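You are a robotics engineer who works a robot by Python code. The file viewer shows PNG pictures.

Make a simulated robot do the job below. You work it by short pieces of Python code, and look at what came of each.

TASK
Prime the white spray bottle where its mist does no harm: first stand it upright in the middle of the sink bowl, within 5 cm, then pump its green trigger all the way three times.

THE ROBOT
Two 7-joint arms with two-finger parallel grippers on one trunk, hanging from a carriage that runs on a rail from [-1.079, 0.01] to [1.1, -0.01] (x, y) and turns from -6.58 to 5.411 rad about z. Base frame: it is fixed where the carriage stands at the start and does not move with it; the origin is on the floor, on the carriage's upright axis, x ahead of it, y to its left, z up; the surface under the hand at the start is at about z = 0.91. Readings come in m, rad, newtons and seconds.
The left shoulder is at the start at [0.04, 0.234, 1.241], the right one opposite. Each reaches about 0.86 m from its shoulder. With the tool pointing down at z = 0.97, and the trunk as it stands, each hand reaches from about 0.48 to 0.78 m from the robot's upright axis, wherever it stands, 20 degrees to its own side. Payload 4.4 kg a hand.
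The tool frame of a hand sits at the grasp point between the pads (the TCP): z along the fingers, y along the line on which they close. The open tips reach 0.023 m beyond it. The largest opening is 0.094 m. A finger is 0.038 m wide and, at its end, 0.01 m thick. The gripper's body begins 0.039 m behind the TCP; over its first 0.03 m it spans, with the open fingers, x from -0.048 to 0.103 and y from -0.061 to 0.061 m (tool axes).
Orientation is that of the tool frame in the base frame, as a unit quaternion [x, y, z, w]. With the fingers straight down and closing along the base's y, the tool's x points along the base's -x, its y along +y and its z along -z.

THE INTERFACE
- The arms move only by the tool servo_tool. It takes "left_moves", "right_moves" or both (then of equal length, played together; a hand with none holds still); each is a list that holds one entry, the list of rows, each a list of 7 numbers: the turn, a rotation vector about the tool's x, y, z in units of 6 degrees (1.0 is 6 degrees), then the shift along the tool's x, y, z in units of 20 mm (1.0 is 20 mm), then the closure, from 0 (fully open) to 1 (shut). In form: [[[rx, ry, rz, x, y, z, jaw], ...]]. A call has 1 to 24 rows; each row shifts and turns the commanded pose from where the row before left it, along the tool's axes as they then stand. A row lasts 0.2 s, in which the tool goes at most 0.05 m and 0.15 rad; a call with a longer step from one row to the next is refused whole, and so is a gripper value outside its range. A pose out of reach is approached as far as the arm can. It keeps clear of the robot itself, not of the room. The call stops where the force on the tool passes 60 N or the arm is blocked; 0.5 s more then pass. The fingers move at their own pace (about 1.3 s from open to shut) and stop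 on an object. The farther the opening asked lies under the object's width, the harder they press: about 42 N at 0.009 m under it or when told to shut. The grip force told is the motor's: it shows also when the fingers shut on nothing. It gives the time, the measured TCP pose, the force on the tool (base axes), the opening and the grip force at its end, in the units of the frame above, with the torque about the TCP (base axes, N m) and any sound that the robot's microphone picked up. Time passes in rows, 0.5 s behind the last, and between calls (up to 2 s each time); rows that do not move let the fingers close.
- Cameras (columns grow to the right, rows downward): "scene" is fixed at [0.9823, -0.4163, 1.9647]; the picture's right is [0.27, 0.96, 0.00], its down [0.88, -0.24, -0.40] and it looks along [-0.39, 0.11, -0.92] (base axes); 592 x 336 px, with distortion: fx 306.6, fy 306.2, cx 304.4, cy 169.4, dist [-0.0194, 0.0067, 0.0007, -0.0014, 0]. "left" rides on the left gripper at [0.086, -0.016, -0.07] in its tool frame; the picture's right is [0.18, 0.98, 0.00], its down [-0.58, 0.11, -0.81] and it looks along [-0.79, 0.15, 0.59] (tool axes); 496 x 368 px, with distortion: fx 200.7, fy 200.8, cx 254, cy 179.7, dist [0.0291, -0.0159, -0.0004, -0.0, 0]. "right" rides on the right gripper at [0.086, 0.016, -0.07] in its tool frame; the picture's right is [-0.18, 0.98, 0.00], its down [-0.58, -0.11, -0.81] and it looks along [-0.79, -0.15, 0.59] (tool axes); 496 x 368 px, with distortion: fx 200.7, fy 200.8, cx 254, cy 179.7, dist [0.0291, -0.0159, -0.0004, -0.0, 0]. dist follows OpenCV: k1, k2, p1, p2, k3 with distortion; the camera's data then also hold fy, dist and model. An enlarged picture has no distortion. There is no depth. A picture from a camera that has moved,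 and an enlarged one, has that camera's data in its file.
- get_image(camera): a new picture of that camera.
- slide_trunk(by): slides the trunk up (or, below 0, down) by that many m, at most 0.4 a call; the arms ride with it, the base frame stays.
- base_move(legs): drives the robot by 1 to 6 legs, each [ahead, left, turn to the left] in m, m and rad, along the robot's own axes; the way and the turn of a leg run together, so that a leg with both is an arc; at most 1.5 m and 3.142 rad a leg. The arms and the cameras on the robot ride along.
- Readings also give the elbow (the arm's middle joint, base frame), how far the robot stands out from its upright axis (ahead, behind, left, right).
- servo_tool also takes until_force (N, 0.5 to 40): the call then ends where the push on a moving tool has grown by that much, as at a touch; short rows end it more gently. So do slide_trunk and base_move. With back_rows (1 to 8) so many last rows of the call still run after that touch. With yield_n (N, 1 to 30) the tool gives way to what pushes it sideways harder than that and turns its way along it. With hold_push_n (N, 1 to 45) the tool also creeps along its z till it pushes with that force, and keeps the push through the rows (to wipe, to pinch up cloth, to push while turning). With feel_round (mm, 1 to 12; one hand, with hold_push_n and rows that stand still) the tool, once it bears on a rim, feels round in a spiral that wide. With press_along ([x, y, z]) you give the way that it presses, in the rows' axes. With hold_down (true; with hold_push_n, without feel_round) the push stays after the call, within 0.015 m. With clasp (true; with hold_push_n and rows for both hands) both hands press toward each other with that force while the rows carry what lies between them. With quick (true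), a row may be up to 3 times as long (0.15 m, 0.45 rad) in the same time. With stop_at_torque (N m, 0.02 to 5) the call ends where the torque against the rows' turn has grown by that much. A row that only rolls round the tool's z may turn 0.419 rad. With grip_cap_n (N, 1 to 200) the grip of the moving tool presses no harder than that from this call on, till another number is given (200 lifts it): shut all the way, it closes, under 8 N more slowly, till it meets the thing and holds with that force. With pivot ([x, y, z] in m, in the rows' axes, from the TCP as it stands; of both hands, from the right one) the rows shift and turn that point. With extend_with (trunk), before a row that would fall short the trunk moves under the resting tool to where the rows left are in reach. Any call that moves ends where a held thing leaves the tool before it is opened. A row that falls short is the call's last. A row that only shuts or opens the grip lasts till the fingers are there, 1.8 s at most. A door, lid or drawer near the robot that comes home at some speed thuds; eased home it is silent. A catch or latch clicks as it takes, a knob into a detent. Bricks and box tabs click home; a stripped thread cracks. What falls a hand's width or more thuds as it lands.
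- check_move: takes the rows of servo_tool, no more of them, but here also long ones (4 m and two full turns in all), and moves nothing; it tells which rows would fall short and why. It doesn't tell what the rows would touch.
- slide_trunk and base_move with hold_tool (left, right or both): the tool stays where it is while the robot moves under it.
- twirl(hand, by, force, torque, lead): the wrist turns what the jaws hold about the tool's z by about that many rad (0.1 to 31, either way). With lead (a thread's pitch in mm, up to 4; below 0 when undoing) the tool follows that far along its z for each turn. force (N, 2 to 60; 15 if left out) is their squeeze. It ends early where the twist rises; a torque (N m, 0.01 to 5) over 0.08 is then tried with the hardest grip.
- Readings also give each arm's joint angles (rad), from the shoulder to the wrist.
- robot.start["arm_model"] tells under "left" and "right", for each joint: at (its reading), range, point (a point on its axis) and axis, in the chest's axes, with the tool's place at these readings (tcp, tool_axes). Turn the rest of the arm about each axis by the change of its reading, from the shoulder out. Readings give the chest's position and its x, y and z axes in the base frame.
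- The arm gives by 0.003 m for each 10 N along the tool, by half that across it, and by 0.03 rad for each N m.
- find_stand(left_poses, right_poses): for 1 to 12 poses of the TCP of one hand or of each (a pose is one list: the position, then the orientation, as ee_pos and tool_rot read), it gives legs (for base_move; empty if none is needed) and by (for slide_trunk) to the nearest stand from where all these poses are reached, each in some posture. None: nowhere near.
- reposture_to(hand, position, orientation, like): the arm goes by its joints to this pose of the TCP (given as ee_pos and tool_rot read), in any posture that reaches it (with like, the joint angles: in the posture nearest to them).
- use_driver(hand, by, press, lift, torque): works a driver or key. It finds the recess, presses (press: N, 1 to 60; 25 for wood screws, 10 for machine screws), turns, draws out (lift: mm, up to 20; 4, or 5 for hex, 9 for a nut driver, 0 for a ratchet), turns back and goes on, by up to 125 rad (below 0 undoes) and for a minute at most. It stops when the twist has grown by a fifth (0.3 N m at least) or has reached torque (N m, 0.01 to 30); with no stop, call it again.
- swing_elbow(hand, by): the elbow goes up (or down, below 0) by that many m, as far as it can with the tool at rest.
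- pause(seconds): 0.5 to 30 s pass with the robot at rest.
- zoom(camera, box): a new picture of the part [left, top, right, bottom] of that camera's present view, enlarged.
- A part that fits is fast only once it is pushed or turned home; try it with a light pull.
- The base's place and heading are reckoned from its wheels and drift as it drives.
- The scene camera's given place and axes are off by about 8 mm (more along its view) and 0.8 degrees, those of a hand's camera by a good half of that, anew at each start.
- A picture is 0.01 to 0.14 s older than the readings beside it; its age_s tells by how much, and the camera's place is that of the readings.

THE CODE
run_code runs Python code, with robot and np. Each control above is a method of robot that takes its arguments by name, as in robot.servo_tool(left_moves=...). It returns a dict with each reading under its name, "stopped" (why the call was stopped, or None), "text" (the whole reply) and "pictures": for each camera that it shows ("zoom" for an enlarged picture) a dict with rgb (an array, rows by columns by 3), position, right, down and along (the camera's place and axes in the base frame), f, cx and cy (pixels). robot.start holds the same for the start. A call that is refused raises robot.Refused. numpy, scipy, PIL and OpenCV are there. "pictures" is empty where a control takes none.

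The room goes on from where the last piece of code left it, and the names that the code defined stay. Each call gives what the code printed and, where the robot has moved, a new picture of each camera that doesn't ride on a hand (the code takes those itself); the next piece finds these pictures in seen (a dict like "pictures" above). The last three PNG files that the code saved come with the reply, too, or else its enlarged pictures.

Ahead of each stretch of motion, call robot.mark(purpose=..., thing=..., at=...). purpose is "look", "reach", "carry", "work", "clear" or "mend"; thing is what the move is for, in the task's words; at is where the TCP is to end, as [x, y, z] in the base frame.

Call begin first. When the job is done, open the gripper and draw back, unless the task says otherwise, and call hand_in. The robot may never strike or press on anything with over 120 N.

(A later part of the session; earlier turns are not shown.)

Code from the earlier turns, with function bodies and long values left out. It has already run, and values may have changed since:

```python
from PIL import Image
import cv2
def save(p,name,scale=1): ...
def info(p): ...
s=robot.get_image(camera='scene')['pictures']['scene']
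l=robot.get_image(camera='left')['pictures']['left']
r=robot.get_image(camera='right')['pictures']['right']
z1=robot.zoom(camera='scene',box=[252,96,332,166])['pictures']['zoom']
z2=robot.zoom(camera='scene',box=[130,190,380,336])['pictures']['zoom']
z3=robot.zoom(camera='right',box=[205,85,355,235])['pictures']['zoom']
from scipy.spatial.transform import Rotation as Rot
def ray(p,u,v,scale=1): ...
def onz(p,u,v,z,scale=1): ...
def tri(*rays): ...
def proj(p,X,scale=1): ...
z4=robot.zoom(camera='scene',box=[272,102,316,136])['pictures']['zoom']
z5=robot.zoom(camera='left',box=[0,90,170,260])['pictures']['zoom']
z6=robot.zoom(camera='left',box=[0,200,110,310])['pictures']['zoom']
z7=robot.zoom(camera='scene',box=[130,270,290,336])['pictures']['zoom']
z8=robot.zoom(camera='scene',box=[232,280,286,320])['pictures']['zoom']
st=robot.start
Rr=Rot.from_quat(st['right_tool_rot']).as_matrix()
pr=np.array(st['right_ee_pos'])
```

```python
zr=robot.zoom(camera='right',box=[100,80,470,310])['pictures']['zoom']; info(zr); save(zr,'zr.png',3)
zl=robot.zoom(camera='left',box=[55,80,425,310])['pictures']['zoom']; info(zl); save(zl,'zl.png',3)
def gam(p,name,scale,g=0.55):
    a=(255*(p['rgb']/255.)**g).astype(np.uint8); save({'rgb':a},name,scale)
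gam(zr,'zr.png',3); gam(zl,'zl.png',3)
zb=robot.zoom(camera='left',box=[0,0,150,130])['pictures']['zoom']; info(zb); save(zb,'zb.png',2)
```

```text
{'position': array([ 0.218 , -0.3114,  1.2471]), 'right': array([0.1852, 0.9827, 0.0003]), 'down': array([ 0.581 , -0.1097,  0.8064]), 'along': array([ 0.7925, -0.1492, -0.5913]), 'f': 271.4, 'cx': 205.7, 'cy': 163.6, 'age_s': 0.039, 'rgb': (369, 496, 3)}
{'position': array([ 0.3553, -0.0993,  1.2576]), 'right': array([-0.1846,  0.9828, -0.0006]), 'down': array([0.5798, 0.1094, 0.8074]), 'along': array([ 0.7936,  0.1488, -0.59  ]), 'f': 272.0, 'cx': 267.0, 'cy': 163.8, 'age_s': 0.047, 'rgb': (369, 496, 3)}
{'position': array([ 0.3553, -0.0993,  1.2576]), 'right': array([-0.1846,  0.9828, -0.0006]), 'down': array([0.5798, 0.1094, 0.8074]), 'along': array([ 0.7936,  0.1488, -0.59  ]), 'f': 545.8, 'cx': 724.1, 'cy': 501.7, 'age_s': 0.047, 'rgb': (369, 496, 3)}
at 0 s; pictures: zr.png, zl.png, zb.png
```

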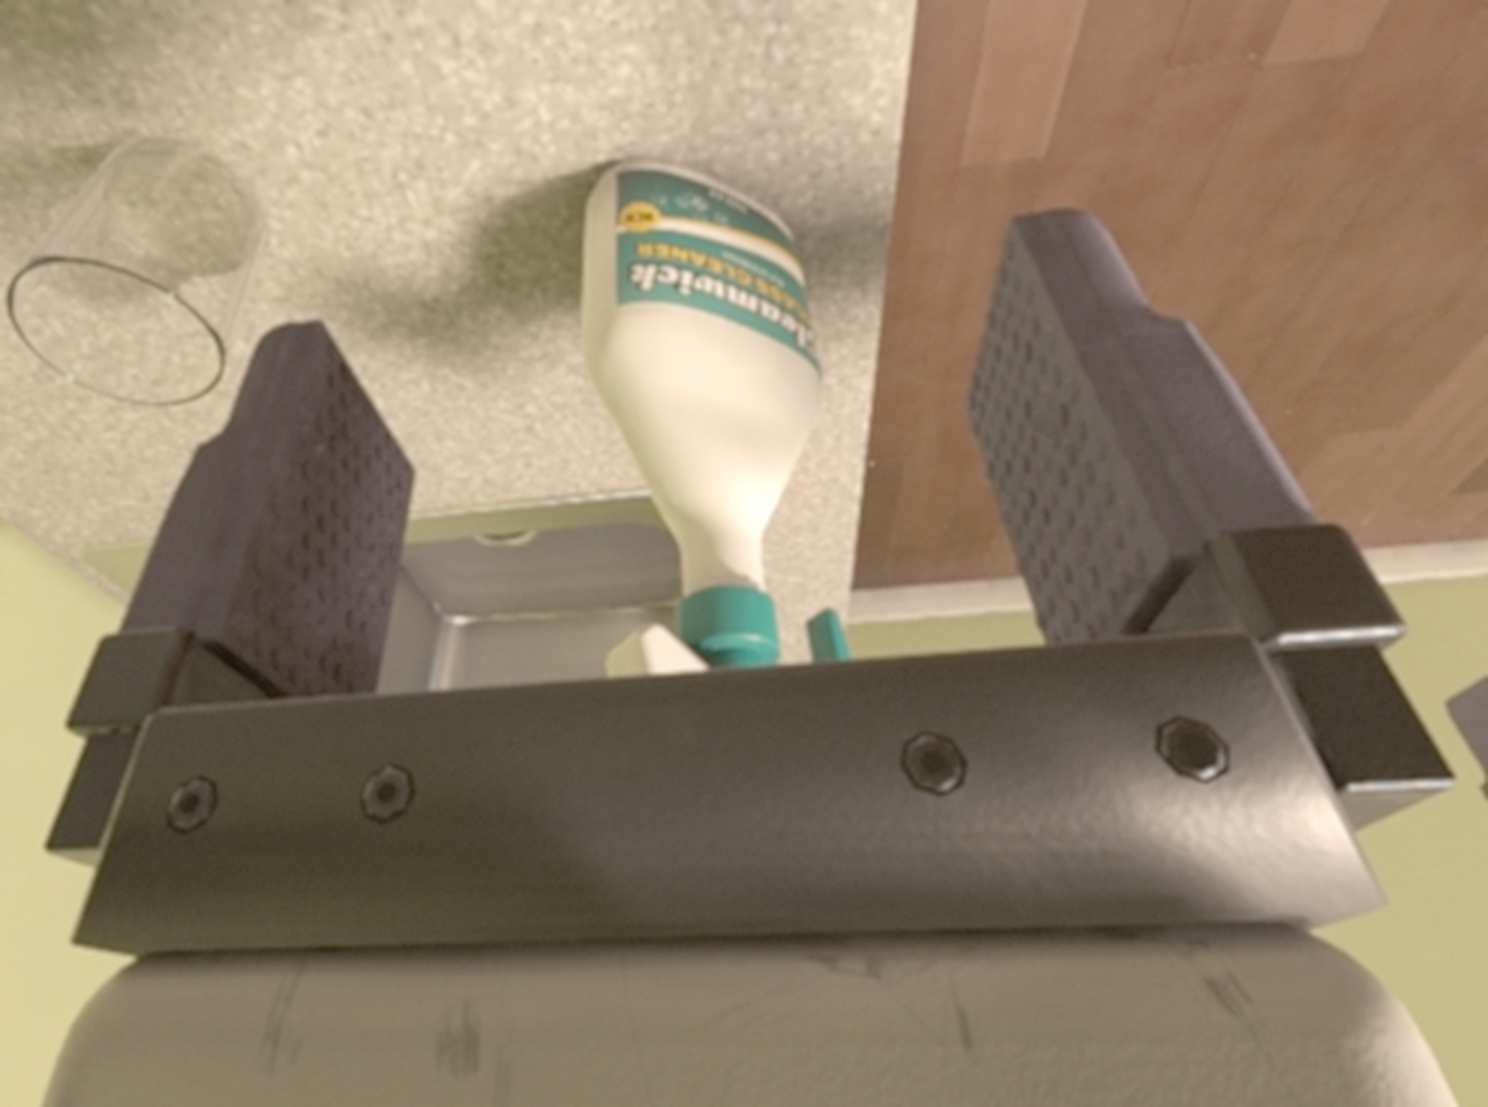

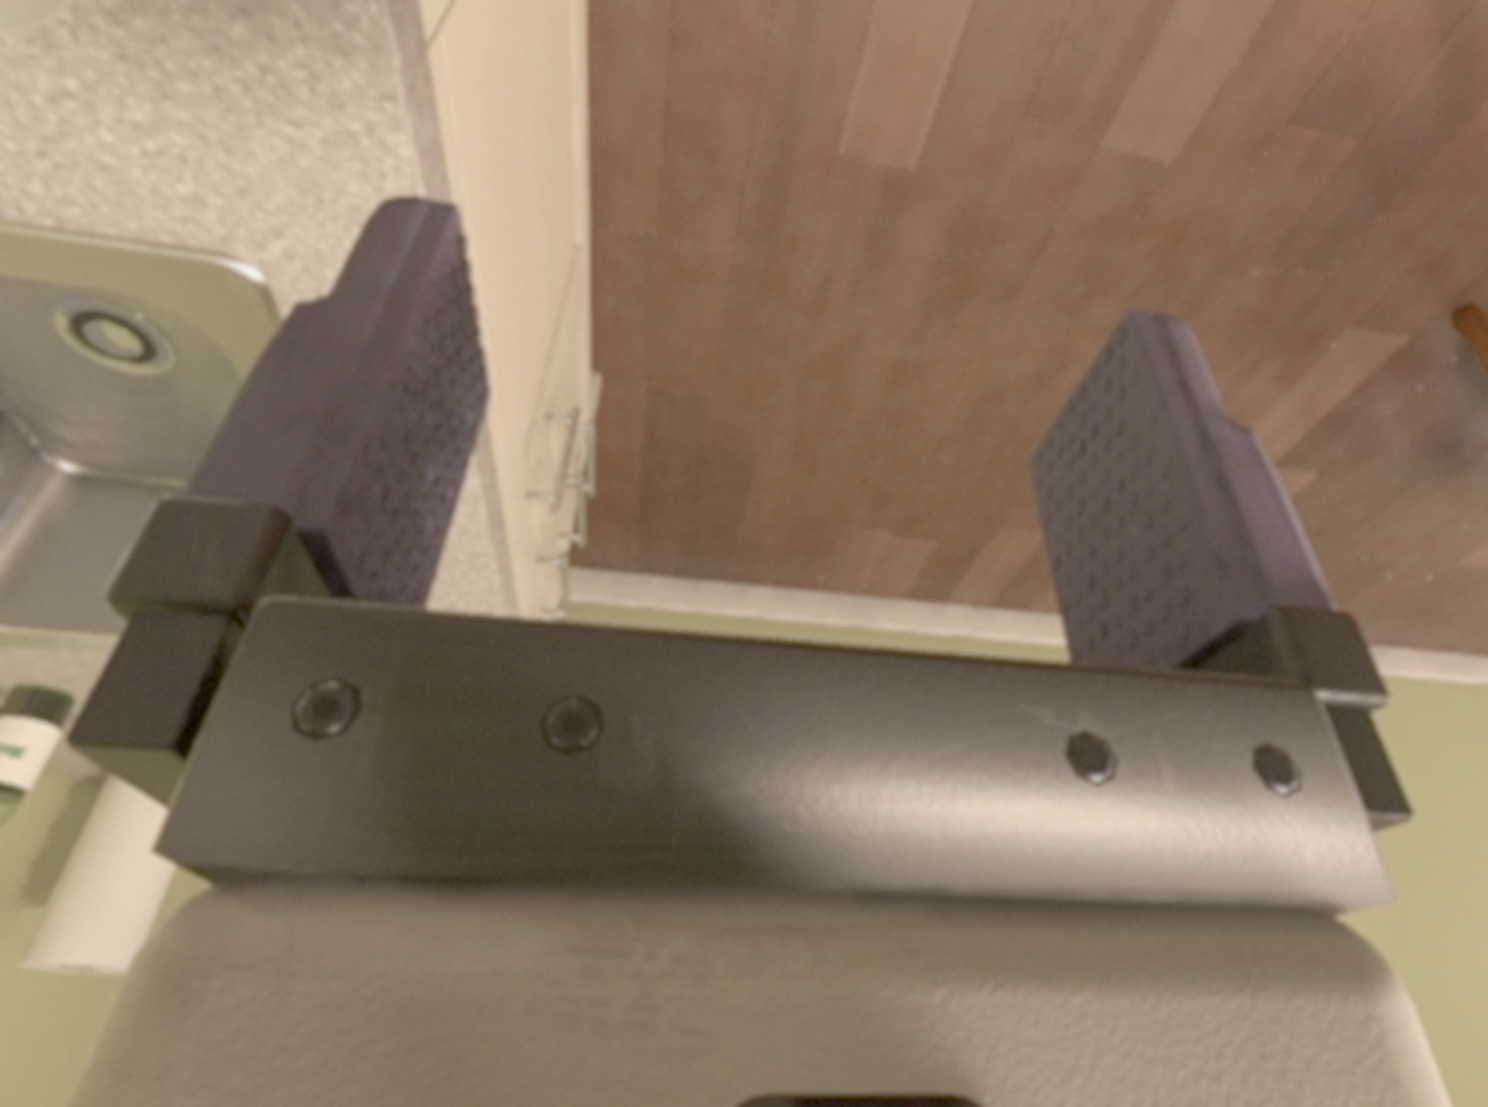

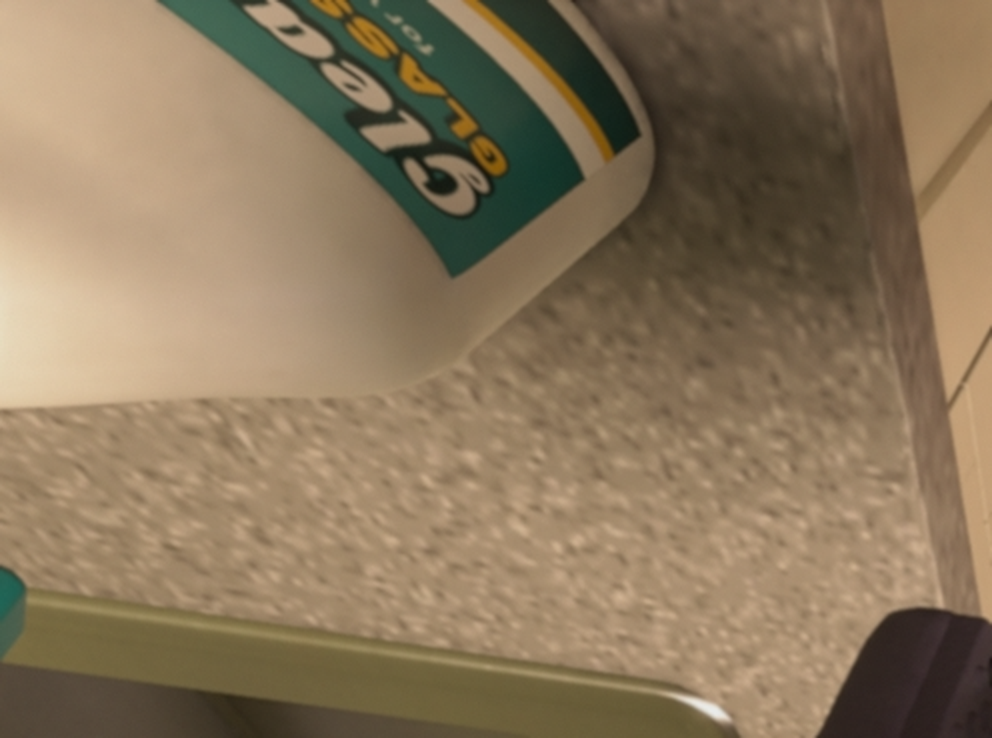

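```python
from scipy.optimize import least_squares
def pose(st,h): return np.array(st[h+'_ee_pos']),Rot.from_quat(st[h+'_tool_rot']).as_matrix()
def camtool(p,st,h):
    t,R=pose(st,h); C=np.stack([p['right'],p['down'],p['along']],1)
    U,_,V=np.linalg.svd(R.T@C)
    return R.T@(p['position']-t),U@V
nom={'right':camtool(r,st,'right'),'left':camtool(l,st,'left')}
print(nom)
nom['right']=(np.array([0.086,0.016,-0.07]),nom['right'][1]); nom['left']=(np.array([0.086,-0.016,-0.07]),nom['left'][1])
obs={'right':{'tipA':((321,321),(1014,216)),'tipB':((415,472),(968,405)),'s1':((191,804),(1192,748)),'s2':((387,793),(934,764)),'pl1':((150,712),(1255,632)),'pl2':((74,942),(1387,901)),'sl':((47,848),(1453,780))},
     'left':{'tipA':((457,206),(1130,312)),'tipB':((490,392),(1030,461)),'s1':((326,709),(1277,769)),'s2':((572,724),(1091,757)),'pl1':((259,597),(1311,688)),'pl2':((155,850),(1396,897)),'sl':((69,740),(1410,814))}}
pics={'right':zr,'left':zl}
names=list(obs['right'])
P0=np.array([[.019,.0471,.022],[-.019,.0471,.022],[.03,.04,-.045],[.03,.022,-.045],[.03,.05,-.039],[.03,.05,-.055],[.02,.06,-.045]])
def res(x):
    out=[];P=x[12:].reshape(-1,3)
    for i,h in enumerate(['right','left']):
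        dt=x[6*i:6*i+3];dr=x[6*i+3:6*i+6]
        t=nom[h][0]+dt;C=Rot.from_rotvec(dr).as_matrix()@nom[h][1];p=pics[h]
        for k,n in enumerate(names):
            for sgn,uv in zip((-1,1),obs[h][n]):
                c=C.T@(P[k]*[1,sgn,1]-t)
                out+=[((c[0]/c[2]*p['f']+p['cx']+.5)*3-.5-uv[0])/2,((c[1]/c[2]*p['f']+p['cy']+.5)*3-.5-uv[1])/2]
        out+=list(dt/0.0045)+list(dr/0.008)
    out+=[(P[0,1]-.0471)/.0003,(P[1,1]-.0471)/.0003,(P[0,0]+P[1,0])/.0003,(P[0,2]-P[1,2])/.0002,(P[0,2]-.0225)/.002,(P[0,0]-.0185)/.001,(P[4,1]-P[5,1])/.0003,(P[4,0]-P[5,0])/.0003,(P[2,0]-P[3,0])/.0001,(P[2,2]-P[3,2])/.0001]
    return np.array(out)
so=least_squares(res,np.r_[np.zeros(12),P0.ravel()],x_scale=0.001)
print(so.cost,so.x[:12].reshape(4,3));print(so.x[12:].reshape(-1,3)); print(np.sqrt(np.diag(np.linalg.inv(so.jac.T@so.jac)))[:12])
cal={h:(nom[h][0]+so.x[6*i:6*i+3],Rot.from_rotvec(so.x[6*i+3:6*i+6]).as_matrix()@nom[h][1]) for i,h in enumerate(['right','left'])}
q=robot.get_image(camera='right'); print(q['text']); print(q.keys())
```

```text
{'right': (array([ 0.0877,  0.0166, -0.0682]), array([[-0.1832, -0.5813, -0.7928],
       [ 0.9831, -0.1086, -0.1476],
       [-0.0003, -0.8064,  0.5913]])), 'left': (array([ 0.0851, -0.0152, -0.0692]), array([[ 0.1846, -0.5782, -0.7948],
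       [ 0.9828,  0.1094,  0.1487],
       [ 0.0009, -0.8086,  0.5884]]))}
8.804635956459958 [[ 0.0025 -0.0064  0.0032]
 [ 0.0012 -0.0012  0.0003]
 [ 0.0021  0.0003 -0.0002]
 [-0.0028  0.0038 -0.0048]]
[[ 0.0179  0.0471  0.0219]
 [-0.0179  0.0471  0.0219]
 [ 0.0253  0.0388 -0.0476]
 [ 0.0253  0.0213 -0.0476]
 [ 0.0245  0.0467 -0.0389]
 [ 0.0245  0.0464 -0.0574]
 [ 0.0177  0.0586 -0.0486]]
[0.0007 0.0003 0.0018 0.0012 0.0055 0.0027 0.0007 0.0005 0.0018 0.0015
 0.0055 0.0033]
taken
dict_keys(['stopped', 'text', 'taken', 'pictures'])
at 0 s; pictures: none, as the robot has not moved
```

```python
def fix(p,st,h):
    t,R=pose(st,h); p=dict(p); C=R@cal[h][1]
    p['position']=t+R@cal[h][0]; p['right'],p['down'],p['along']=C.T
    return p
z3f=fix(z3,st,'right'); zrf=fix(zr,st,'right'); z5f=fix(z5,st,'left'); zbf=fix(zb,st,'left'); z6f=fix(z6,st,'left'); lf=fix(l,st,'left'); rf=fix(r,st,'right')
def overlay(p,pts,name,scale=2,lines=(),g=1.0):
    im=np.array(Image.fromarray((255*(p['rgb']/255.)**g).astype(np.uint8)).resize((int(p['rgb'].shape[1]*scale),int(p['rgb'].shape[0]*scale)),Image.LANCZOS))
    if len(pts):
        for u,v in proj(p,pts,scale): cv2.circle(im,(int(round(u)),int(round(v))),3,(255,0,0),-1)
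    for L in lines:
        cv2.polylines(im,[np.round(proj(p,L,scale)*16).astype(np.int32)],False,(255,0,255),1,cv2.LINE_AA,4)
    Image.fromarray(im).save(name)
def fpts(st,h):
    t,R=pose(st,h)
    P=[[a*.0179,b*.0471,.0219] for a in(-1,1) for b in(-1,1)]+[[a*.0245,b*.0466,z] for a in(-1,1) for b in(-1,1) for z in(-.0389,-.0574)]
    return t+np.array(P)@R.T
za=robot.zoom(camera='scene',box=[245,45,310,92])['pictures']['zoom']; overlay(za,fpts(st,'right'),'za.png',g=.6)
zc=robot.zoom(camera='scene',box=[335,60,400,107])['pictures']['zoom']; overlay(zc,fpts(st,'left'),'zc.png',g=.6)
print(proj(za,fpts(st,'right')[:4],2),proj(zc,fpts(st,'left')[:4],2))
```

```text
[[386.6131 608.4115]
 [781.7425 522.5401]
 [354.4026 489.2582]
 [744.4859 405.7116]] [[306.9627 606.12  ]
 [702.9417 514.56  ]
 [256.5001 479.8744]
 [647.4612 390.8745]]
at 0 s; pictures: za.png, zc.png
```

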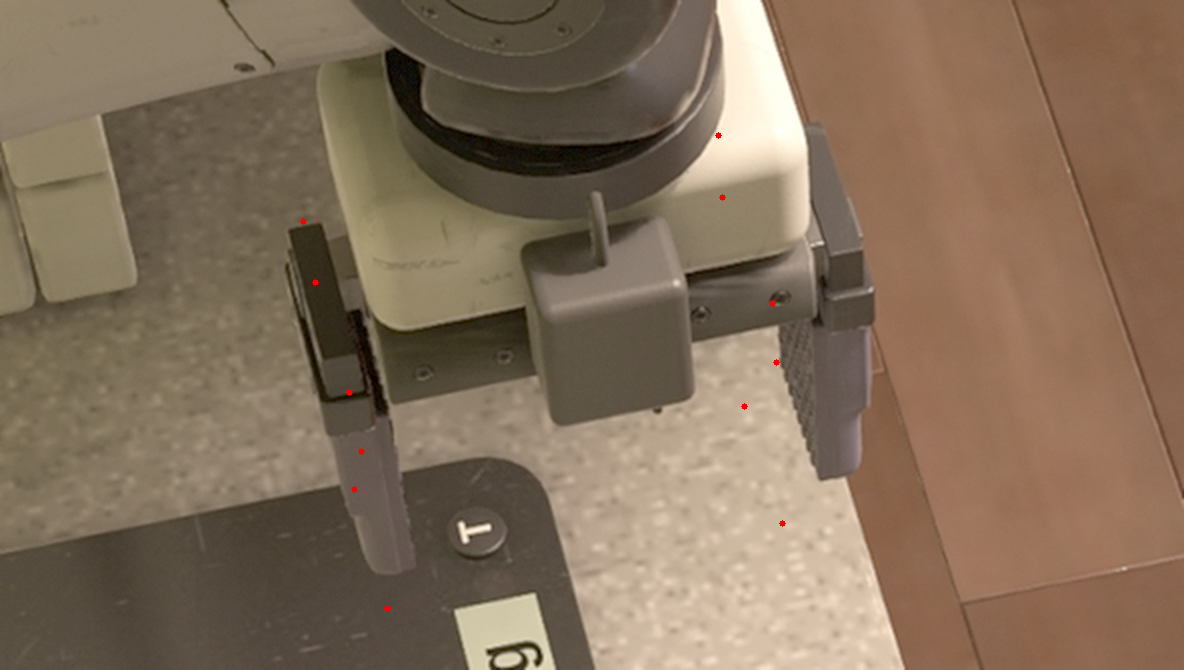

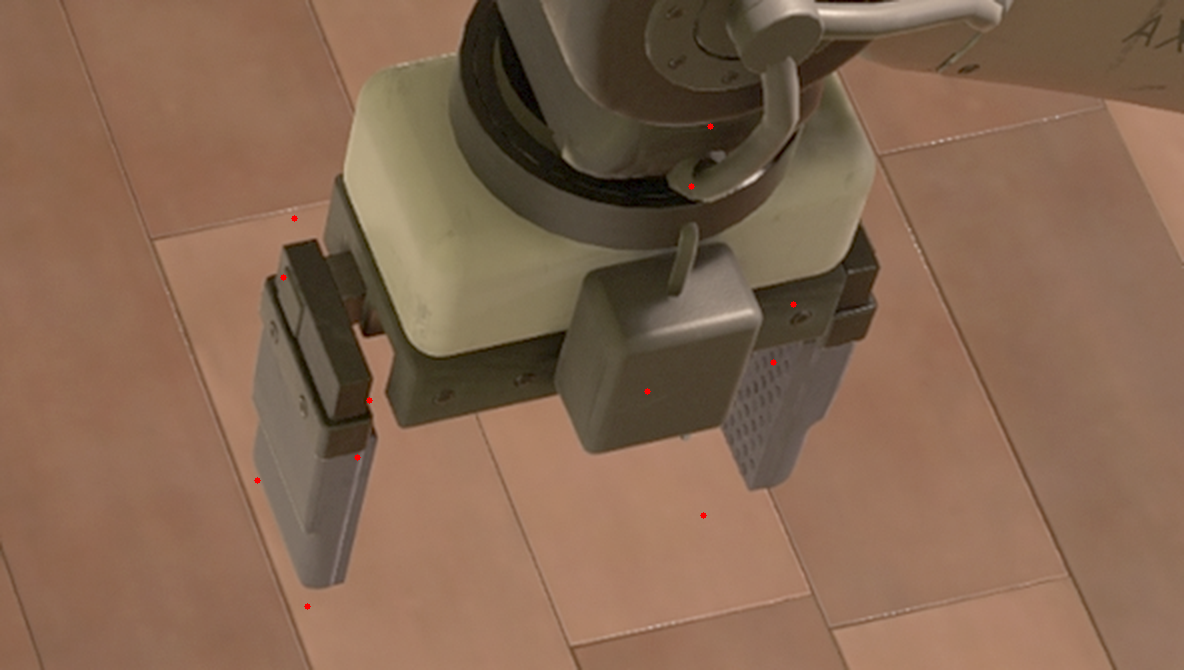

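```python
def W(st,h,P):
    t,R=pose(st,h); return t+R@np.array(P)
known=[(za,(415,567),W(st,'right',[-.0179,-.0471,.0219])),(za,(818,478),W(st,'right',[-.0179,.0471,.0219])),
       (za,(423,373),W(st,'right',[-.0253,-.0388,-.0476])),(za,(781,298),W(st,'right',[-.0253,.0388,-.0476])),
       (zc,(344,583),W(st,'left',[-.0179,-.0471,.0219])),(zc,(748,489),W(st,'left',[-.0179,.0471,.0219])),
       (zc,(444,396),W(st,'left',[-.0253,-.0388,-.0476])),(zc,(801,318),W(st,'left',[-.0253,.0388,-.0476]))]
ties={'tip':[(z4,(739,545)),(z3f,(618,614))],'drain':[(z8,(578,337)),(z5f,(422,222))],'corner':[(z2,(826,66)),(z5f,(573,150))],'collar':[(z4,(516,375)),(z3f,(506,655))],'spout':[(z7,(757,365)),(z6f,(70,348))]}
C0=np.stack([s['right'],s['down'],s['along']],1); U,_,V=np.linalg.svd(C0); C0=U@V; S0=s['position'].copy()
def sfix(p,x):
    p=dict(p); p['position']=S0+x[:3]; p['right'],p['down'],p['along']=(Rot.from_rotvec(x[3:6]).as_matrix()@C0).T; return p
def res2(x):
    out=list(x[:3]/np.array([.008,.008,.015]))+list(x[3:6]/.014)
    for p,uv,X in known:
        o,d=ray(sfix(p,x),*uv,2); out+=list(np.cross(X-o,d)/.001)
    for n,((p,uv),(p2,uv2)) in ties.items():
        o,d=ray(sfix(p,x),*uv,2);o2,d2=ray(p2,*uv2,2); nn=np.cross(d,d2);nn/=np.linalg.norm(nn)
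        out.append((o-o2)@nn/(.002 if n in('tip','collar') else .005))
    return np.array(out)
so2=least_squares(res2,np.zeros(6),x_scale=.01,diff_step=None); sx=so2.x; print(so2.cost,sx)
for n,((p,uv),(p2,uv2)) in ties.items(): print(n,tri(ray(sfix(p,sx),*uv,2),ray(p2,*uv2,2)))
z1f,z2f,z4f,z7f,z8f,sf=[sfix(p,sx) for p in (z1,z2,z4,z7,z8,s)]
for n,uv in dict(near1=(420,203),near2=(700,133),back1=(322,320),back2=(356,650),fr1=(818,200),fr2=(937,650)).items(): print('rim s',n,onz(z2f,*uv,0.914,2))
for n,uv in dict(far1=(300,531),far2=(410,541),back1=(10,358),back2=(190,490),near1=(20,120),near2=(400,166)).items(): print(n,onz(z5f,*uv,0.914,2))
for z in (1.165,1.17,1.175,1.18):
    a,b=onz(z4f,357,147,z,2),onz(z4f,747,276,z,2); print(z,a,b,np.degrees(np.arctan2(*(b-a)[1::-1])))
print('base',onz(z1f,670,608,0.91,2),onz(z1f,480,535,0.91,2),onz(z3f,390,62,0.91,2),onz(z3f,580,145,0.91,2))
```

```text
3.609704855160466 [-0.0042 -0.0023 -0.0082  0.0015 -0.0063  0.0114]
tip (array([ 0.4881, -0.2959,  1.1083]), [0.0008, 0.0008])
drain (array([ 0.9316, -0.5781,  0.7418]), [0.0013, 0.0013])
corner (array([ 0.6751, -0.3282,  0.9112]), [0.0007, 0.0007])
collar (array([ 0.4618, -0.3273,  1.131 ]), [0.0005, 0.0005])
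spout (array([ 0.9332, -0.5931,  1.1159]), [0.0007, 0.0007])
rim s near1 [ 0.7013 -0.6491  0.914 ]
rim s near2 [ 0.7024 -0.4354  0.914 ]
rim s back1 [ 0.7673 -0.7296  0.914 ]
rim s back2 [ 0.9844 -0.7327  0.914 ]
rim s fr1 [ 0.7744 -0.3615  0.914 ]
rim s fr2 [ 1.0822 -0.3609  0.914 ]
far1 [ 1.1474 -0.6885  0.914 ]
far2 [ 1.1511 -0.6062  0.914 ]
back1 [ 0.9141 -0.729   0.914 ]
back2 [ 1.0845 -0.7321  0.914 ]
near1 [ 0.7024 -0.5731  0.914 ]
near2 [ 0.6993 -0.4125  0.914 ]
1.165 [ 0.4362 -0.3447  1.165 ] [ 0.4747 -0.2916  1.165 ] 54.110599257225715
1.17 [ 0.4396 -0.3452  1.17  ] [ 0.4778 -0.2924  1.17  ] 54.110599257225765
1.175 [ 0.4431 -0.3457  1.175 ] [ 0.481  -0.2932  1.175 ] 54.11059925722584
1.18 [ 0.4465 -0.3461  1.18  ] [ 0.4842 -0.294   1.18  ] 54.11059925722578
base [ 0.4984 -0.3056  0.91  ] [ 0.448  -0.3711  0.91  ] [ 0.4224 -0.3497  0.91  ] [ 0.4718 -0.2815  0.91  ]
at 0 s; pictures: none, as the robot has not moved
```

```python
B=np.array([0.4612,-0.3272,0.91]); az=np.radians(54)
def axes(az): return np.array([np.cos(az),np.sin(az),0]),np.array([np.sin(az),-np.cos(az),0])
def prof(p,uv,off,scale=2,B=B,az=az):
    f,n=axes(az); o,d=ray(p,*uv,scale); X=o+d*(off-(o-B)@n)/(d@n); return np.array([(X-B)@f,X[2]-B[2]])
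for w in (0.012,0.0135,0.015):
    print(w,'near top edge',prof(z4f,(320,208),w),prof(z4f,(730,340),w),'far top edge',prof(z4f,(400,106),-w),prof(z4f,(775,226),-w))
w=.0135
for n,uv in dict(rear_top=(300,210),rear=(265,300),rear_bot=(298,330),b2=(385,329),b3=(550,381),front_bot=(725,412),front_top=(735,345)).items(): print(n,prof(z4f,uv,w))
for n,uv in dict(n1=(757,340),n2=(830,365),n3=(825,412)).items(): print(n,prof(z4f,uv,.009))
for n,uv in dict(t1=(695,410),t2=(724,470),t3=(724,540),t4=(750,545),t5=(760,470),t6=(760,400)).items(): print(n,prof(z4f,uv,.005))
print('far knee',prof(z4f,(795,432),-.005))
print('collar near side',prof(z4f,(497,420),.0165),prof(z4f,(500,492),.0165), 'sides',prof(z4f,(413,360),0),prof(z4f,(618,410),0))
print('neck',prof(z4f,(440,468),0),prof(z4f,(605,458),0))
for uv in [(450,590),(445,540),(415,480),(546,590),(543,530),(560,480),(605,640),(612,612),(640,612)]: print(uv,prof(z3f,uv,0))
print('collar far',prof(z3f,(520,582),-.0165),prof(z3f,(525,640),-.0165))
# microwave
print('mw bottom',onz(sf,390,208,0.92,2.5),onz(sf,610,162,0.92,2.5))
for z in (1.15,1.2,1.25): print(z,onz(sf,298,76,z,2.5),onz(sf,580,28,z,2.5))
print('glass',tri(ray(sf,561,354,2.5),ray(rf,259,279,2)))
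print('soap',onz(z6f,525,190,.91,2),'towel',onz(z6f,690,340,.91,2))
for z in (1.0,1.05,1.1,1.15): print('trunk bottom',z,onz(sf,780,84,z,2.5),onz(sf,962,48,z,2.5))
```

```text
0.012 near top edge [-0.0246  0.2708] [0.0427 0.2723] far top edge [-0.0217  0.267 ] [0.0406 0.2681]
0.0135 near top edge [-0.0238  0.2734] [0.0433 0.2748] far top edge [-0.0225  0.2646] [0.04   0.2657]
0.015 near top edge [-0.023   0.2759] [0.0439 0.2773] far top edge [-0.0233  0.2621] [0.0394 0.2633]
rear_top [-0.0273  0.2709]
rear [-0.0356  0.2414]
rear_bot [-0.0304  0.2357]
b2 [-0.0149  0.2448]
b3 [0.013  0.2459]
front_bot [0.0423 0.254 ]
front_top [0.0441 0.2739]
n1 [0.0459 0.2697]
n2 [0.0577 0.2695]
n3 [0.057  0.2559]
t1 [0.0338 0.2369]
t2 [0.0385 0.2219]
t3 [0.0384 0.2002]
t4 [0.0429 0.2014]
t5 [0.0447 0.2256]
t6 [0.0448 0.2462]
far knee [0.0468 0.2231]
collar near side [0.0048 0.2342] [0.0043 0.2123] sides [-0.0176  0.2146] [0.0183 0.2205]
neck [-0.0146  0.1832] [0.0156 0.2043]
(450, 590) [-0.0168  0.2058]
(445, 540) [-0.0175  0.1903]
(415, 480) [-0.0263  0.1726]
(546, 590) [0.0147 0.1983]
(543, 530) [0.0162 0.1779]
(560, 480) [0.025  0.1571]
(605, 640) [0.033 0.21 ]
(612, 612) [0.0371 0.2002]
(640, 612) [0.0476 0.1979]
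collar far [-0.0055  0.2091] [-0.0058  0.2255]
mw bottom [ 0.0035 -0.8056  0.92  ] [-0.0002 -0.4298  0.92  ]
1.15 [-0.055  -0.8327  1.15  ] [-0.0477 -0.4251  1.15  ]
1.2 [ 0.009  -0.8071  1.2   ] [ 0.0159 -0.4247  1.2   ]
1.25 [ 0.0731 -0.7814  1.25  ] [ 0.0795 -0.4243  1.25  ]
glass (array([ 0.4019, -0.5583,  0.9996]), [0.0004, 0.0004])
soap [ 1.3186 -0.7398  0.91  ] towel [ 1.6522 -0.7774  0.91  ]
trunk bottom 1.0 [-0.0202 -0.1208  1.    ] [-0.0245  0.2095  1.    ]
trunk bottom 1.05 [ 0.032  -0.1364  1.05  ] [0.0279 0.1767 1.05  ]
trunk bottom 1.1 [ 0.0842 -0.152   1.1   ] [0.0803 0.1438 1.1   ]
trunk bottom 1.15 [ 0.1363 -0.1675  1.15  ] [0.1327 0.111  1.15  ]
at 0 s; pictures: none, as the robot has not moved
```

```python
from scipy.spatial.transform import Slerp
from scipy.interpolate import PchipInterpolator
def Rtool(azd,pitchd,rolld=0):
    # z at azimuth az, pitched below the level by pitch; tool x (camera) on the under side
    a,p=np.radians([azd,pitchd]); z=np.array([np.cos(a)*np.cos(p),np.sin(a)*np.cos(p),-np.sin(p)]); y=np.array([-np.sin(a),np.cos(a),0])
    return np.stack([np.cross(y,z),y,z],1)@Rot.from_euler('z',rolld,degrees=True).as_matrix()
def rows(t,R,poses,jaws):
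    out=[]; jaws=np.broadcast_to(jaws,(len(poses),))
    for (t2,R2),j in zip(poses,jaws):
        out.append([float(v) for v in list(Rot.from_matrix(R.T@R2).as_rotvec()/np.radians(6))+list(R.T@(t2-t)/.02)+[j]]); t,R=t2,R2
    return out
def ease(n,k=0.6):
    u=np.arange(1,n+1)/n; return (1-k)*u+k*(3*u**2-2*u**3)
def bez(P,u):
    P=[np.array(p,float) for p in P]
    while len(P)>1: P=[(1-u)*a+u*b for a,b in zip(P,P[1:])]
    return P[0]
def path(P,R0,R1,n,k=0.6,rend=1.0):
    sl=Slerp([0,1],Rot.from_matrix([R0,R1])); return [(bez(P,u),sl(min(1,u/rend)).as_matrix()) for u in ease(n,k)]
def show(o,hs=('left','right')):
    print('t',o['t'],'stopped',o['stopped'],'base',o['robot x, y, heading'],'chest',o['chest position'])
    for h in hs: print(h,{k[len(h)+1:]:v for k,v in o.items() if k.startswith(h)})
Rg=Rtool(54,45); G=B+[0,0,.266]; Pre=G-0.065*Rg[:,2]
t0,R0=pose(st,'right')
pp=path([t0,(t0+Pre)/2+[-.01,-.01,.02],Pre],R0,Rg,11)
rw=rows(t0,R0,pp+path([Pre,G],Rg,Rg,4),0)
print(np.abs(np.array(rw)).max(0)); print(robot.check_move(right_moves=[rw])['text'])
# arm model, to foresee the postures at the sink
AM=st['arm_model']
def fk(h,q):
    m=AM[h]; R=np.eye(3); t=np.zeros(3); pts=[]
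    for i in range(7):
        p=np.array(m['point'][i]); a=np.array(m['axis'][i]); Ri=Rot.from_rotvec(a/np.linalg.norm(a)*(q[i]-m['at'][i])).as_matrix()
        pts.append(R@p+t); t=R@(p-Ri@p)+t; R=R@Ri
    return R@np.array(m['tcp'])+t,R@np.array(m['tool_axes']).T,np.array(pts)
def ik(h,t,R,base,q0,cz=1.2406):
    Rb=Rot.from_euler('z',base[2]).as_matrix(); c=np.array([base[0],base[1],cz]); tl=Rb.T@(t-c); Rl=Rb.T@R; rg=np.array(AM[h]['range'])
    def f(q):
        a,b,_=fk(h,q); return np.r_[(a-tl)*100,Rot.from_matrix(b.T@Rl).as_rotvec()*20,(q-q0)*.05]
    s_=least_squares(f,np.clip(q0,rg[:,0]+1e-3,rg[:,1]-1e-3),bounds=(rg[:,0],rg[:,1])); return s_.x,np.linalg.norm(s_.fun[:6]),fk(h,s_.x)[2]@Rb.T+c
T=np.array([.93,-.54,.745])
for base in ([.85,-.008,-1.05],[.88,-.008,-1.15],[.8,-.008,-1.05]):
    for a in (-25,-35):
        q,e,P=ik('right',T+[0,0,.266],Rtool(a,45),base,np.array(AM['right']['at'])); print(base,a,'R',q,round(e,3),P[3])
        q,e,P=ik('left',T+[0,0,.2],Rtool(a-90,20),base,np.array(AM['left']['at'])); print('   L',q,round(e,3),P[3])
```

```text
[0.4171 0.8166 1.007  0.6761 0.5429 0.9953 0.    ]
right hand would fall short: row 8, 9, 10, 11, 13, 14 (row 8: joint 7 at its end (1 is at the shoulder); short by 0.005 m and 0.035 rad; another posture of the arm reaches the last pose; with extend_with the robot looks for a place from which the rows are in reach)
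[0.85, -0.008, -1.05] -25 R [ 0.6958  0.9174 -0.8572  2.1649 -2.3209  1.0764 -2.6992] 0.0 [ 0.5075 -0.4508  1.0646]
   L [ 0.9639  0.1212 -1.5268  1.577   0.0171 -0.5793  1.0474] 0.0 [ 1.2394 -0.1872  1.0275]
[0.85, -0.008, -1.05] -35 R [ 0.7106  0.894  -0.8933  2.2004 -2.4821  1.1753 -2.4686] 0.0 [ 0.5163 -0.4533  1.0612]
   L [ 0.9792  0.143  -1.5097  1.5368  0.3104 -0.3932  0.7282] 0.0 [ 1.2481 -0.1859  1.0329]
[0.88, -0.008, -1.15] -25 R [ 0.7284  0.8651 -0.8792  2.1286 -2.2623  1.07   -2.8007] 0.0 [ 0.5136 -0.4226  1.0589]
   L [ 0.9925  0.1629 -1.5735  1.634  -0.0826 -0.6818  1.2101] 0.0 [ 1.2656 -0.2229  1.0357]
[0.88, -0.008, -1.15] -35 R [ 0.7388  0.8467 -0.9131  2.1678 -2.4319  1.1525 -2.5617] 0.0 [ 0.5204 -0.425   1.0564]
   L [ 0.9427  0.1893 -1.4771  1.6036  0.1683 -0.4838  0.8528] 0.0 [ 1.2709 -0.21    1.0234]
[0.8, -0.008, -1.05] -25 R [ 0.787   0.7869 -0.9363  2.0842 -2.3737  1.1242 -2.6596] 0.0 [ 0.508  -0.4672  1.0545]
   L [ 0.9408  0.2164 -1.457   1.5992  0.1206 -0.5094  0.9102] 0.0 [ 1.2174 -0.164   1.024 ]
[0.8, -0.008, -1.05] -35 R [ 0.804   0.7644 -0.9764  2.1142 -2.5237  1.2215 -2.4355] 0.0 [ 0.5173 -0.4696  1.0532]
   L [ 1.0122  0.2374 -1.5158  1.5496  0.4285 -0.3194  0.6427] 0.0 [ 1.2304 -0.1713  1.0452]
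at 0 s; pictures: scene
```

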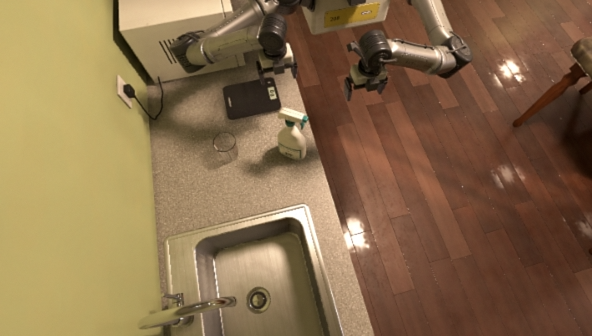

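```python
def track(h,poses,base,q0,cz):
    q=np.array(q0);out=[]
    for t,R in poses:
        q,e,P=ik(h,t,R,base,q,cz); out.append((q,e,P))
    return out
for pitch in (35,45,55,65):
    Rg=Rtool(54,pitch); Pre=G-0.065*Rg[:,2]
    pp=path([t0,(t0+Pre)/2+[-.01,-.01,.02],Pre],R0,Rg,11)+path([Pre,G],Rg,Rg,4)+path([G,G+[0,0,.05]],Rg,Rg,3)
    print(pitch,robot.check_move(right_moves=[rows(t0,R0,pp,0)])['text'])
    for base,cz in (([0,0,0],1.2406),([0,0,0],1.33),([0,0,0],1.4),([0.1,0,0.2],1.2406)):
        o=track('right',pp,base,AM['right']['at'],cz)
        print('  ',base,cz,o[14][0],'min q7',round(min(a[0][6] for a in o),2),'err',round(max(a[1] for a in o),3),o[14][2][3])
```

```text
35 right hand would fall short: row 7, 8, 9, 10, 11, 12, 13, 14, 15, 16, 17, 18 (row 7: joint 7 at its end (1 is at the shoulder); short by 0.004 m and 0.035 rad; another posture of the arm reaches the last pose; with extend_with the robot looks for a place from which the rows are in reach)
   [0, 0, 0] 1.2406 [ 2.5604  1.3942 -2.5656  2.2747 -1.6379  0.5095 -3.002 ] min q7 -3.0 err 6.871 [ 0.1072 -0.6001  1.2952]
   [0, 0, 0] 1.33 [-0.5501  2.2977 -0.116   2.1101 -2.1271 -0.4166 -2.5506] min q7 -3.0 err 2.859 [ 0.1952 -0.5166  1.5237]
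   [0, 0, 0] 1.4 [-0.7924  2.233  -0.0086  2.0522 -1.9635 -0.4081 -2.823 ] min q7 -3.0 err 0.358 [ 0.2258 -0.5299  1.5393]
   [0.1, 0, 0.2] 1.2406 [ 2.9671  2.2042 -2.1972  2.5133 -1.3762  1.6097 -3.002 ] min q7 -3.0 err 7.14 [ 0.2321 -0.5356  1.0392]
45 right hand would fall short: row 8, 9, 10, 11, 13, 14 (row 8: joint 7 at its end (1 is at the shoulder); short by 0.005 m and 0.035 rad; another posture of the arm reaches the last pose; with extend_with the robot looks for a place from which the rows are in reach)
   [0, 0, 0] 1.2406 [ 2.4892  1.3416 -2.4399  2.2548 -1.5708  0.708  -3.002 ] min q7 -3.0 err 5.578 [ 0.1225 -0.5945  1.3093]
   [0, 0, 0] 1.33 [ 2.3174  1.3094 -2.5656  2.2281 -1.7744  0.4764 -3.002 ] min q7 -3.0 err 6.068 [ 0.1409 -0.5918  1.3876]
   [0, 0, 0] 1.4 [-0.7632  2.409  -0.0818  2.0668 -1.9089 -0.368  -2.7653] min q7 -3.0 err 1.453 [ 0.2539 -0.4867  1.5785]
   [0.1, 0, 0.2] 1.2406 [ 2.9671  2.1229 -2.2384  2.5133 -1.3767  1.6845 -3.002 ] min q7 -3.0 err 7.093 [ 0.2405 -0.5491  1.0643]
55 right hand would fall short: row 9, 10, 11, 13, 15 (row 9: joint 6, 7 at its end (1 is at the shoulder); short by 0.013 m and 0.087 rad; another posture of the arm reaches the last pose; with extend_with the robot looks for a place from which the rows are in reach)
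   [0, 0, 0] 1.2406 [ 1.2099  1.2866 -0.9212  2.1941 -1.5709  1.2955 -3.002 ] min q7 -3.0 err 4.766 [ 0.1673 -0.5869  1.2128]
   [0, 0, 0] 1.33 [ 2.347   1.2277 -2.5656  2.2152 -1.697   0.6325 -3.002 ] min q7 -3.0 err 5.494 [ 0.1597 -0.5813  1.4108]
   [0, 0, 0] 1.4 [ 2.1399  1.1998 -2.5656  2.1531 -1.8298  0.4801 -3.002 ] min q7 -3.0 err 4.774 [ 0.1819 -0.5772  1.4596]
   [0.1, 0, 0.2] 1.2406 [ 2.9671  2.0385 -2.2878  2.5133 -1.3773  1.7518 -3.002 ] min q7 -3.0 err 7.047 [ 0.2489 -0.5608  1.0914]
65 right hand would fall short: row 9, 10, 11, 13, 15 (row 9: joint 6, 7 at its end (1 is at the shoulder); short by 0.008 m and 0.052 rad; another posture of the arm reaches the last pose; with extend_with the robot looks for a place from which the rows are in reach)
   [0, 0, 0] 1.2406 [ 1.0893  1.1388 -0.6995  2.1354 -1.5708  1.633  -3.002 ] min q7 -3.0 err 4.113 [ 0.2063 -0.566   1.1807]
   [0, 0, 0] 1.33 [ 2.36    1.1349 -2.5656  2.1921 -1.6216  0.7673 -3.002 ] min q7 -3.0 err 4.951 [ 0.1809 -0.5667  1.4347]
   [0, 0, 0] 1.4 [ 2.1633  1.1168 -2.5656  2.1393 -1.7501  0.6358 -3.002 ] min q7 -3.0 err 4.191 [ 0.2036 -0.5635  1.4785]
   [0.1, 0, 0.2] 1.2406 [ 2.9671  1.9354 -2.3526  2.4904 -1.3618  1.8056 -3.002 ] min q7 -3.0 err 7.005 [ 0.2589 -0.572   1.1256]
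at 0 s; pictures: scene
```

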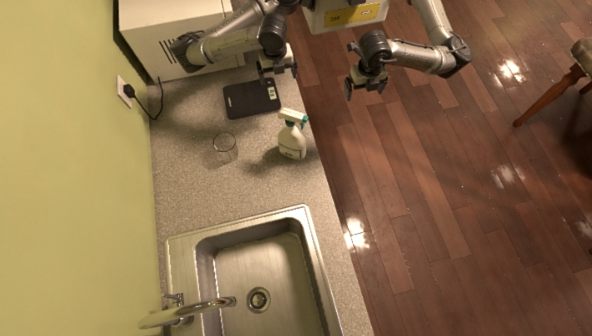

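```python
f54,_=axes(az)
T=np.array([.927,-.537,.745])
for pitch in (20,25,30):
    Rg=Rtool(54,pitch,180); G=B+[0,0,.262]-.003*f54; Pre=G-0.075*Rg[:,2]
    pp=path([t0,(t0+Pre)/2+[-.02,-.03,.02],Pre],R0,Rg,20,k=.3)+path([Pre,G],Rg,Rg,3)+path([G,G+[0,0,.045]],Rg,Rg,1)
    rw=rows(t0,R0,pp,0); print(np.linalg.norm(np.array(rw)[:,:3],axis=1).max()*np.radians(6))
    print(pitch,robot.check_move(right_moves=[rw])['text'])
    o=track('right',pp,[0,0,0],AM['right']['at'],1.2406); print('  pick',o[22][0],round(max(a[1] for a in o),3),o[22][2][3], 'min elbow x',min(a[2][3][0] for a in o))
    for base in ([.85,-.008,-1.1],[.93,-.008,-1.3],[1.0,-.008,-1.4],[1.03,-.009,-1.57]):
        Rb=Rot.from_euler('z',base[2]).as_matrix(); c=np.array([base[0],base[1],0])
        t1=Rb@pp[-1][0]+c; R1=Rb@Rg
        p2=path([t1,[.86,-.5,1.2],[.86,-.5,1.05],T+[0,0,.262]],R1,Rtool(-42,pitch,180),12)
        o2=track('right',p2,base,o[-1][0],1.2406); print('  ',base,t1,'R',o2[-1][0],round(max(a[1] for a in o2),3),o2[-1][2][3])
        if pitch==25:
            tl,Rl=pose(st,'left'); p3=path([Rb@tl+c,T+[.1,.1,.25],T+[0,0,.2]],Rb@Rl,Rtool(-132,18,-10),16)
            o3=track('left',p3,base,AM['left']['at'],1.2406); print('       L',Rb@tl+c,o3[-1][0],round(max(a[1] for a in o3),3),o3[-1][2][3])
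```

```text
0.13655307647043968
20 every row is in reach
  pick [ 0.7203  1.5274 -0.7385  2.1306 -0.8498  0.4934 -0.8206] 0.0 [ 0.0819 -0.6076  1.2279] min elbow x 0.018698615297792112
   [0.85, -0.008, -1.1] [ 0.7646 -0.567   1.217 ] R [ 0.1349  0.3626 -0.2812  2.2198 -2.8623  0.9887  0.1737] 0.0 [ 0.5832 -0.2754  0.8946]
   [0.93, -0.008, -1.3] [ 0.7353 -0.5389  1.217 ] R [ 0.4337  0.7539 -0.7418  2.1712 -2.833   0.7511  0.5893] 0.0 [ 0.5206 -0.3103  0.9894]
   [1.0, -0.008, -1.4] [ 0.7533 -0.5168  1.217 ] R [ 0.4527  0.8411 -0.7472  2.1426 -2.6388  0.6191  0.4555] 0.0 [ 0.538  -0.2671  1.0119]
   [1.03, -0.009, -1.57] [ 0.7007 -0.4687  1.217 ] R [ 0.6201  0.7449 -0.8963  2.027  -2.4411  0.5708  0.2637] 0.0 [ 0.5599 -0.2349  1.0144]
0.13518515898095412
25 every row is in reach
  pick [ 0.7203  1.5045 -0.6864  2.1305 -1.0219  0.5929 -0.6396] 0.0 [ 0.0876 -0.6067  1.2231] min elbow x 0.023480453974250068
   [0.85, -0.008, -1.1] [ 0.7646 -0.567   1.217 ] R [ 0.2253  0.4954 -0.4012  2.225  -2.8623  1.0668  0.3497] 0.001 [ 0.5569 -0.3176  0.9202]
       L [ 0.9748 -0.4385  1.1882] [ 0.9739  0.2078 -1.4923  1.5463  0.5261 -0.2808  0.662 ] 0.0 [ 1.2592 -0.1922  1.033 ]
   [0.93, -0.008, -1.3] [ 0.7353 -0.5389  1.217 ] R [ 0.5018  0.7719 -0.7888  2.177  -2.7604  0.8417  0.5905] 0.0 [ 0.5202 -0.325   1.0023]
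       L [ 0.9667 -0.4548  1.1882] [ 0.8912  0.2526 -1.4261  1.6555  0.1185 -0.4697  1.0249] 0.0 [ 1.3056 -0.2471  1.0113]
   [1.0, -0.008, -1.4] [ 0.7533 -0.5168  1.217 ] R [ 0.5148  0.8533 -0.7873  2.1497 -2.5769  0.7143  0.451 ] 0.0 [ 0.5374 -0.2793  1.0226]
       L [ 0.992  -0.4562  1.1882] [ 0.9135  0.1957 -1.4764  1.6381 -0.0597 -0.5885  1.2436] 0.0 [ 1.3299 -0.2935  1.0148]
   [1.03, -0.009, -1.57] [ 0.7007 -0.4687  1.217 ] R [ 0.6588  0.7414 -0.9081  2.0333 -2.3987  0.6779  0.2578] 0.0 [ 0.5611 -0.2439  1.0208]
       L [ 0.9463 -0.4494  1.1882] [ 0.916   0.3012 -1.4796  1.7227 -0.1661 -0.7162  1.3942] 0.0 [ 1.346  -0.3415  1.0194]
0.13390170680547556
30 every row is in reach
  pick [ 0.746   1.4752 -0.6599  2.1284 -1.1459  0.7074 -0.5081] 0.0 [ 0.0953 -0.6053  1.2171] min elbow x 0.03146894760423548
   [0.85, -0.008, -1.1] [ 0.7646 -0.567   1.217 ] R [ 0.5251  0.7931 -0.8059  2.2245 -2.8618  1.0578  0.779 ] 0.0 [ 0.5075 -0.4051  1.0102]
   [0.93, -0.008, -1.3] [ 0.7353 -0.5389  1.217 ] R [ 0.5715  0.7839 -0.8354  2.1772 -2.6859  0.9282  0.5918] 0.0 [ 0.5214 -0.3393  1.0151]
   [1.0, -0.008, -1.4] [ 0.7533 -0.5168  1.217 ] R [ 0.5779  0.8594 -0.8267  2.1517 -2.5145  0.808   0.4466] 0.0 [ 0.5384 -0.2914  1.0328]
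   [1.03, -0.009, -1.57] [ 0.7007 -0.4687  1.217 ] R [ 0.7029  0.7363 -0.9265  2.0347 -2.3594  0.7804  0.259 ] 0.0 [ 0.5628 -0.2539  1.0282]
at 0 s; pictures: scene
```

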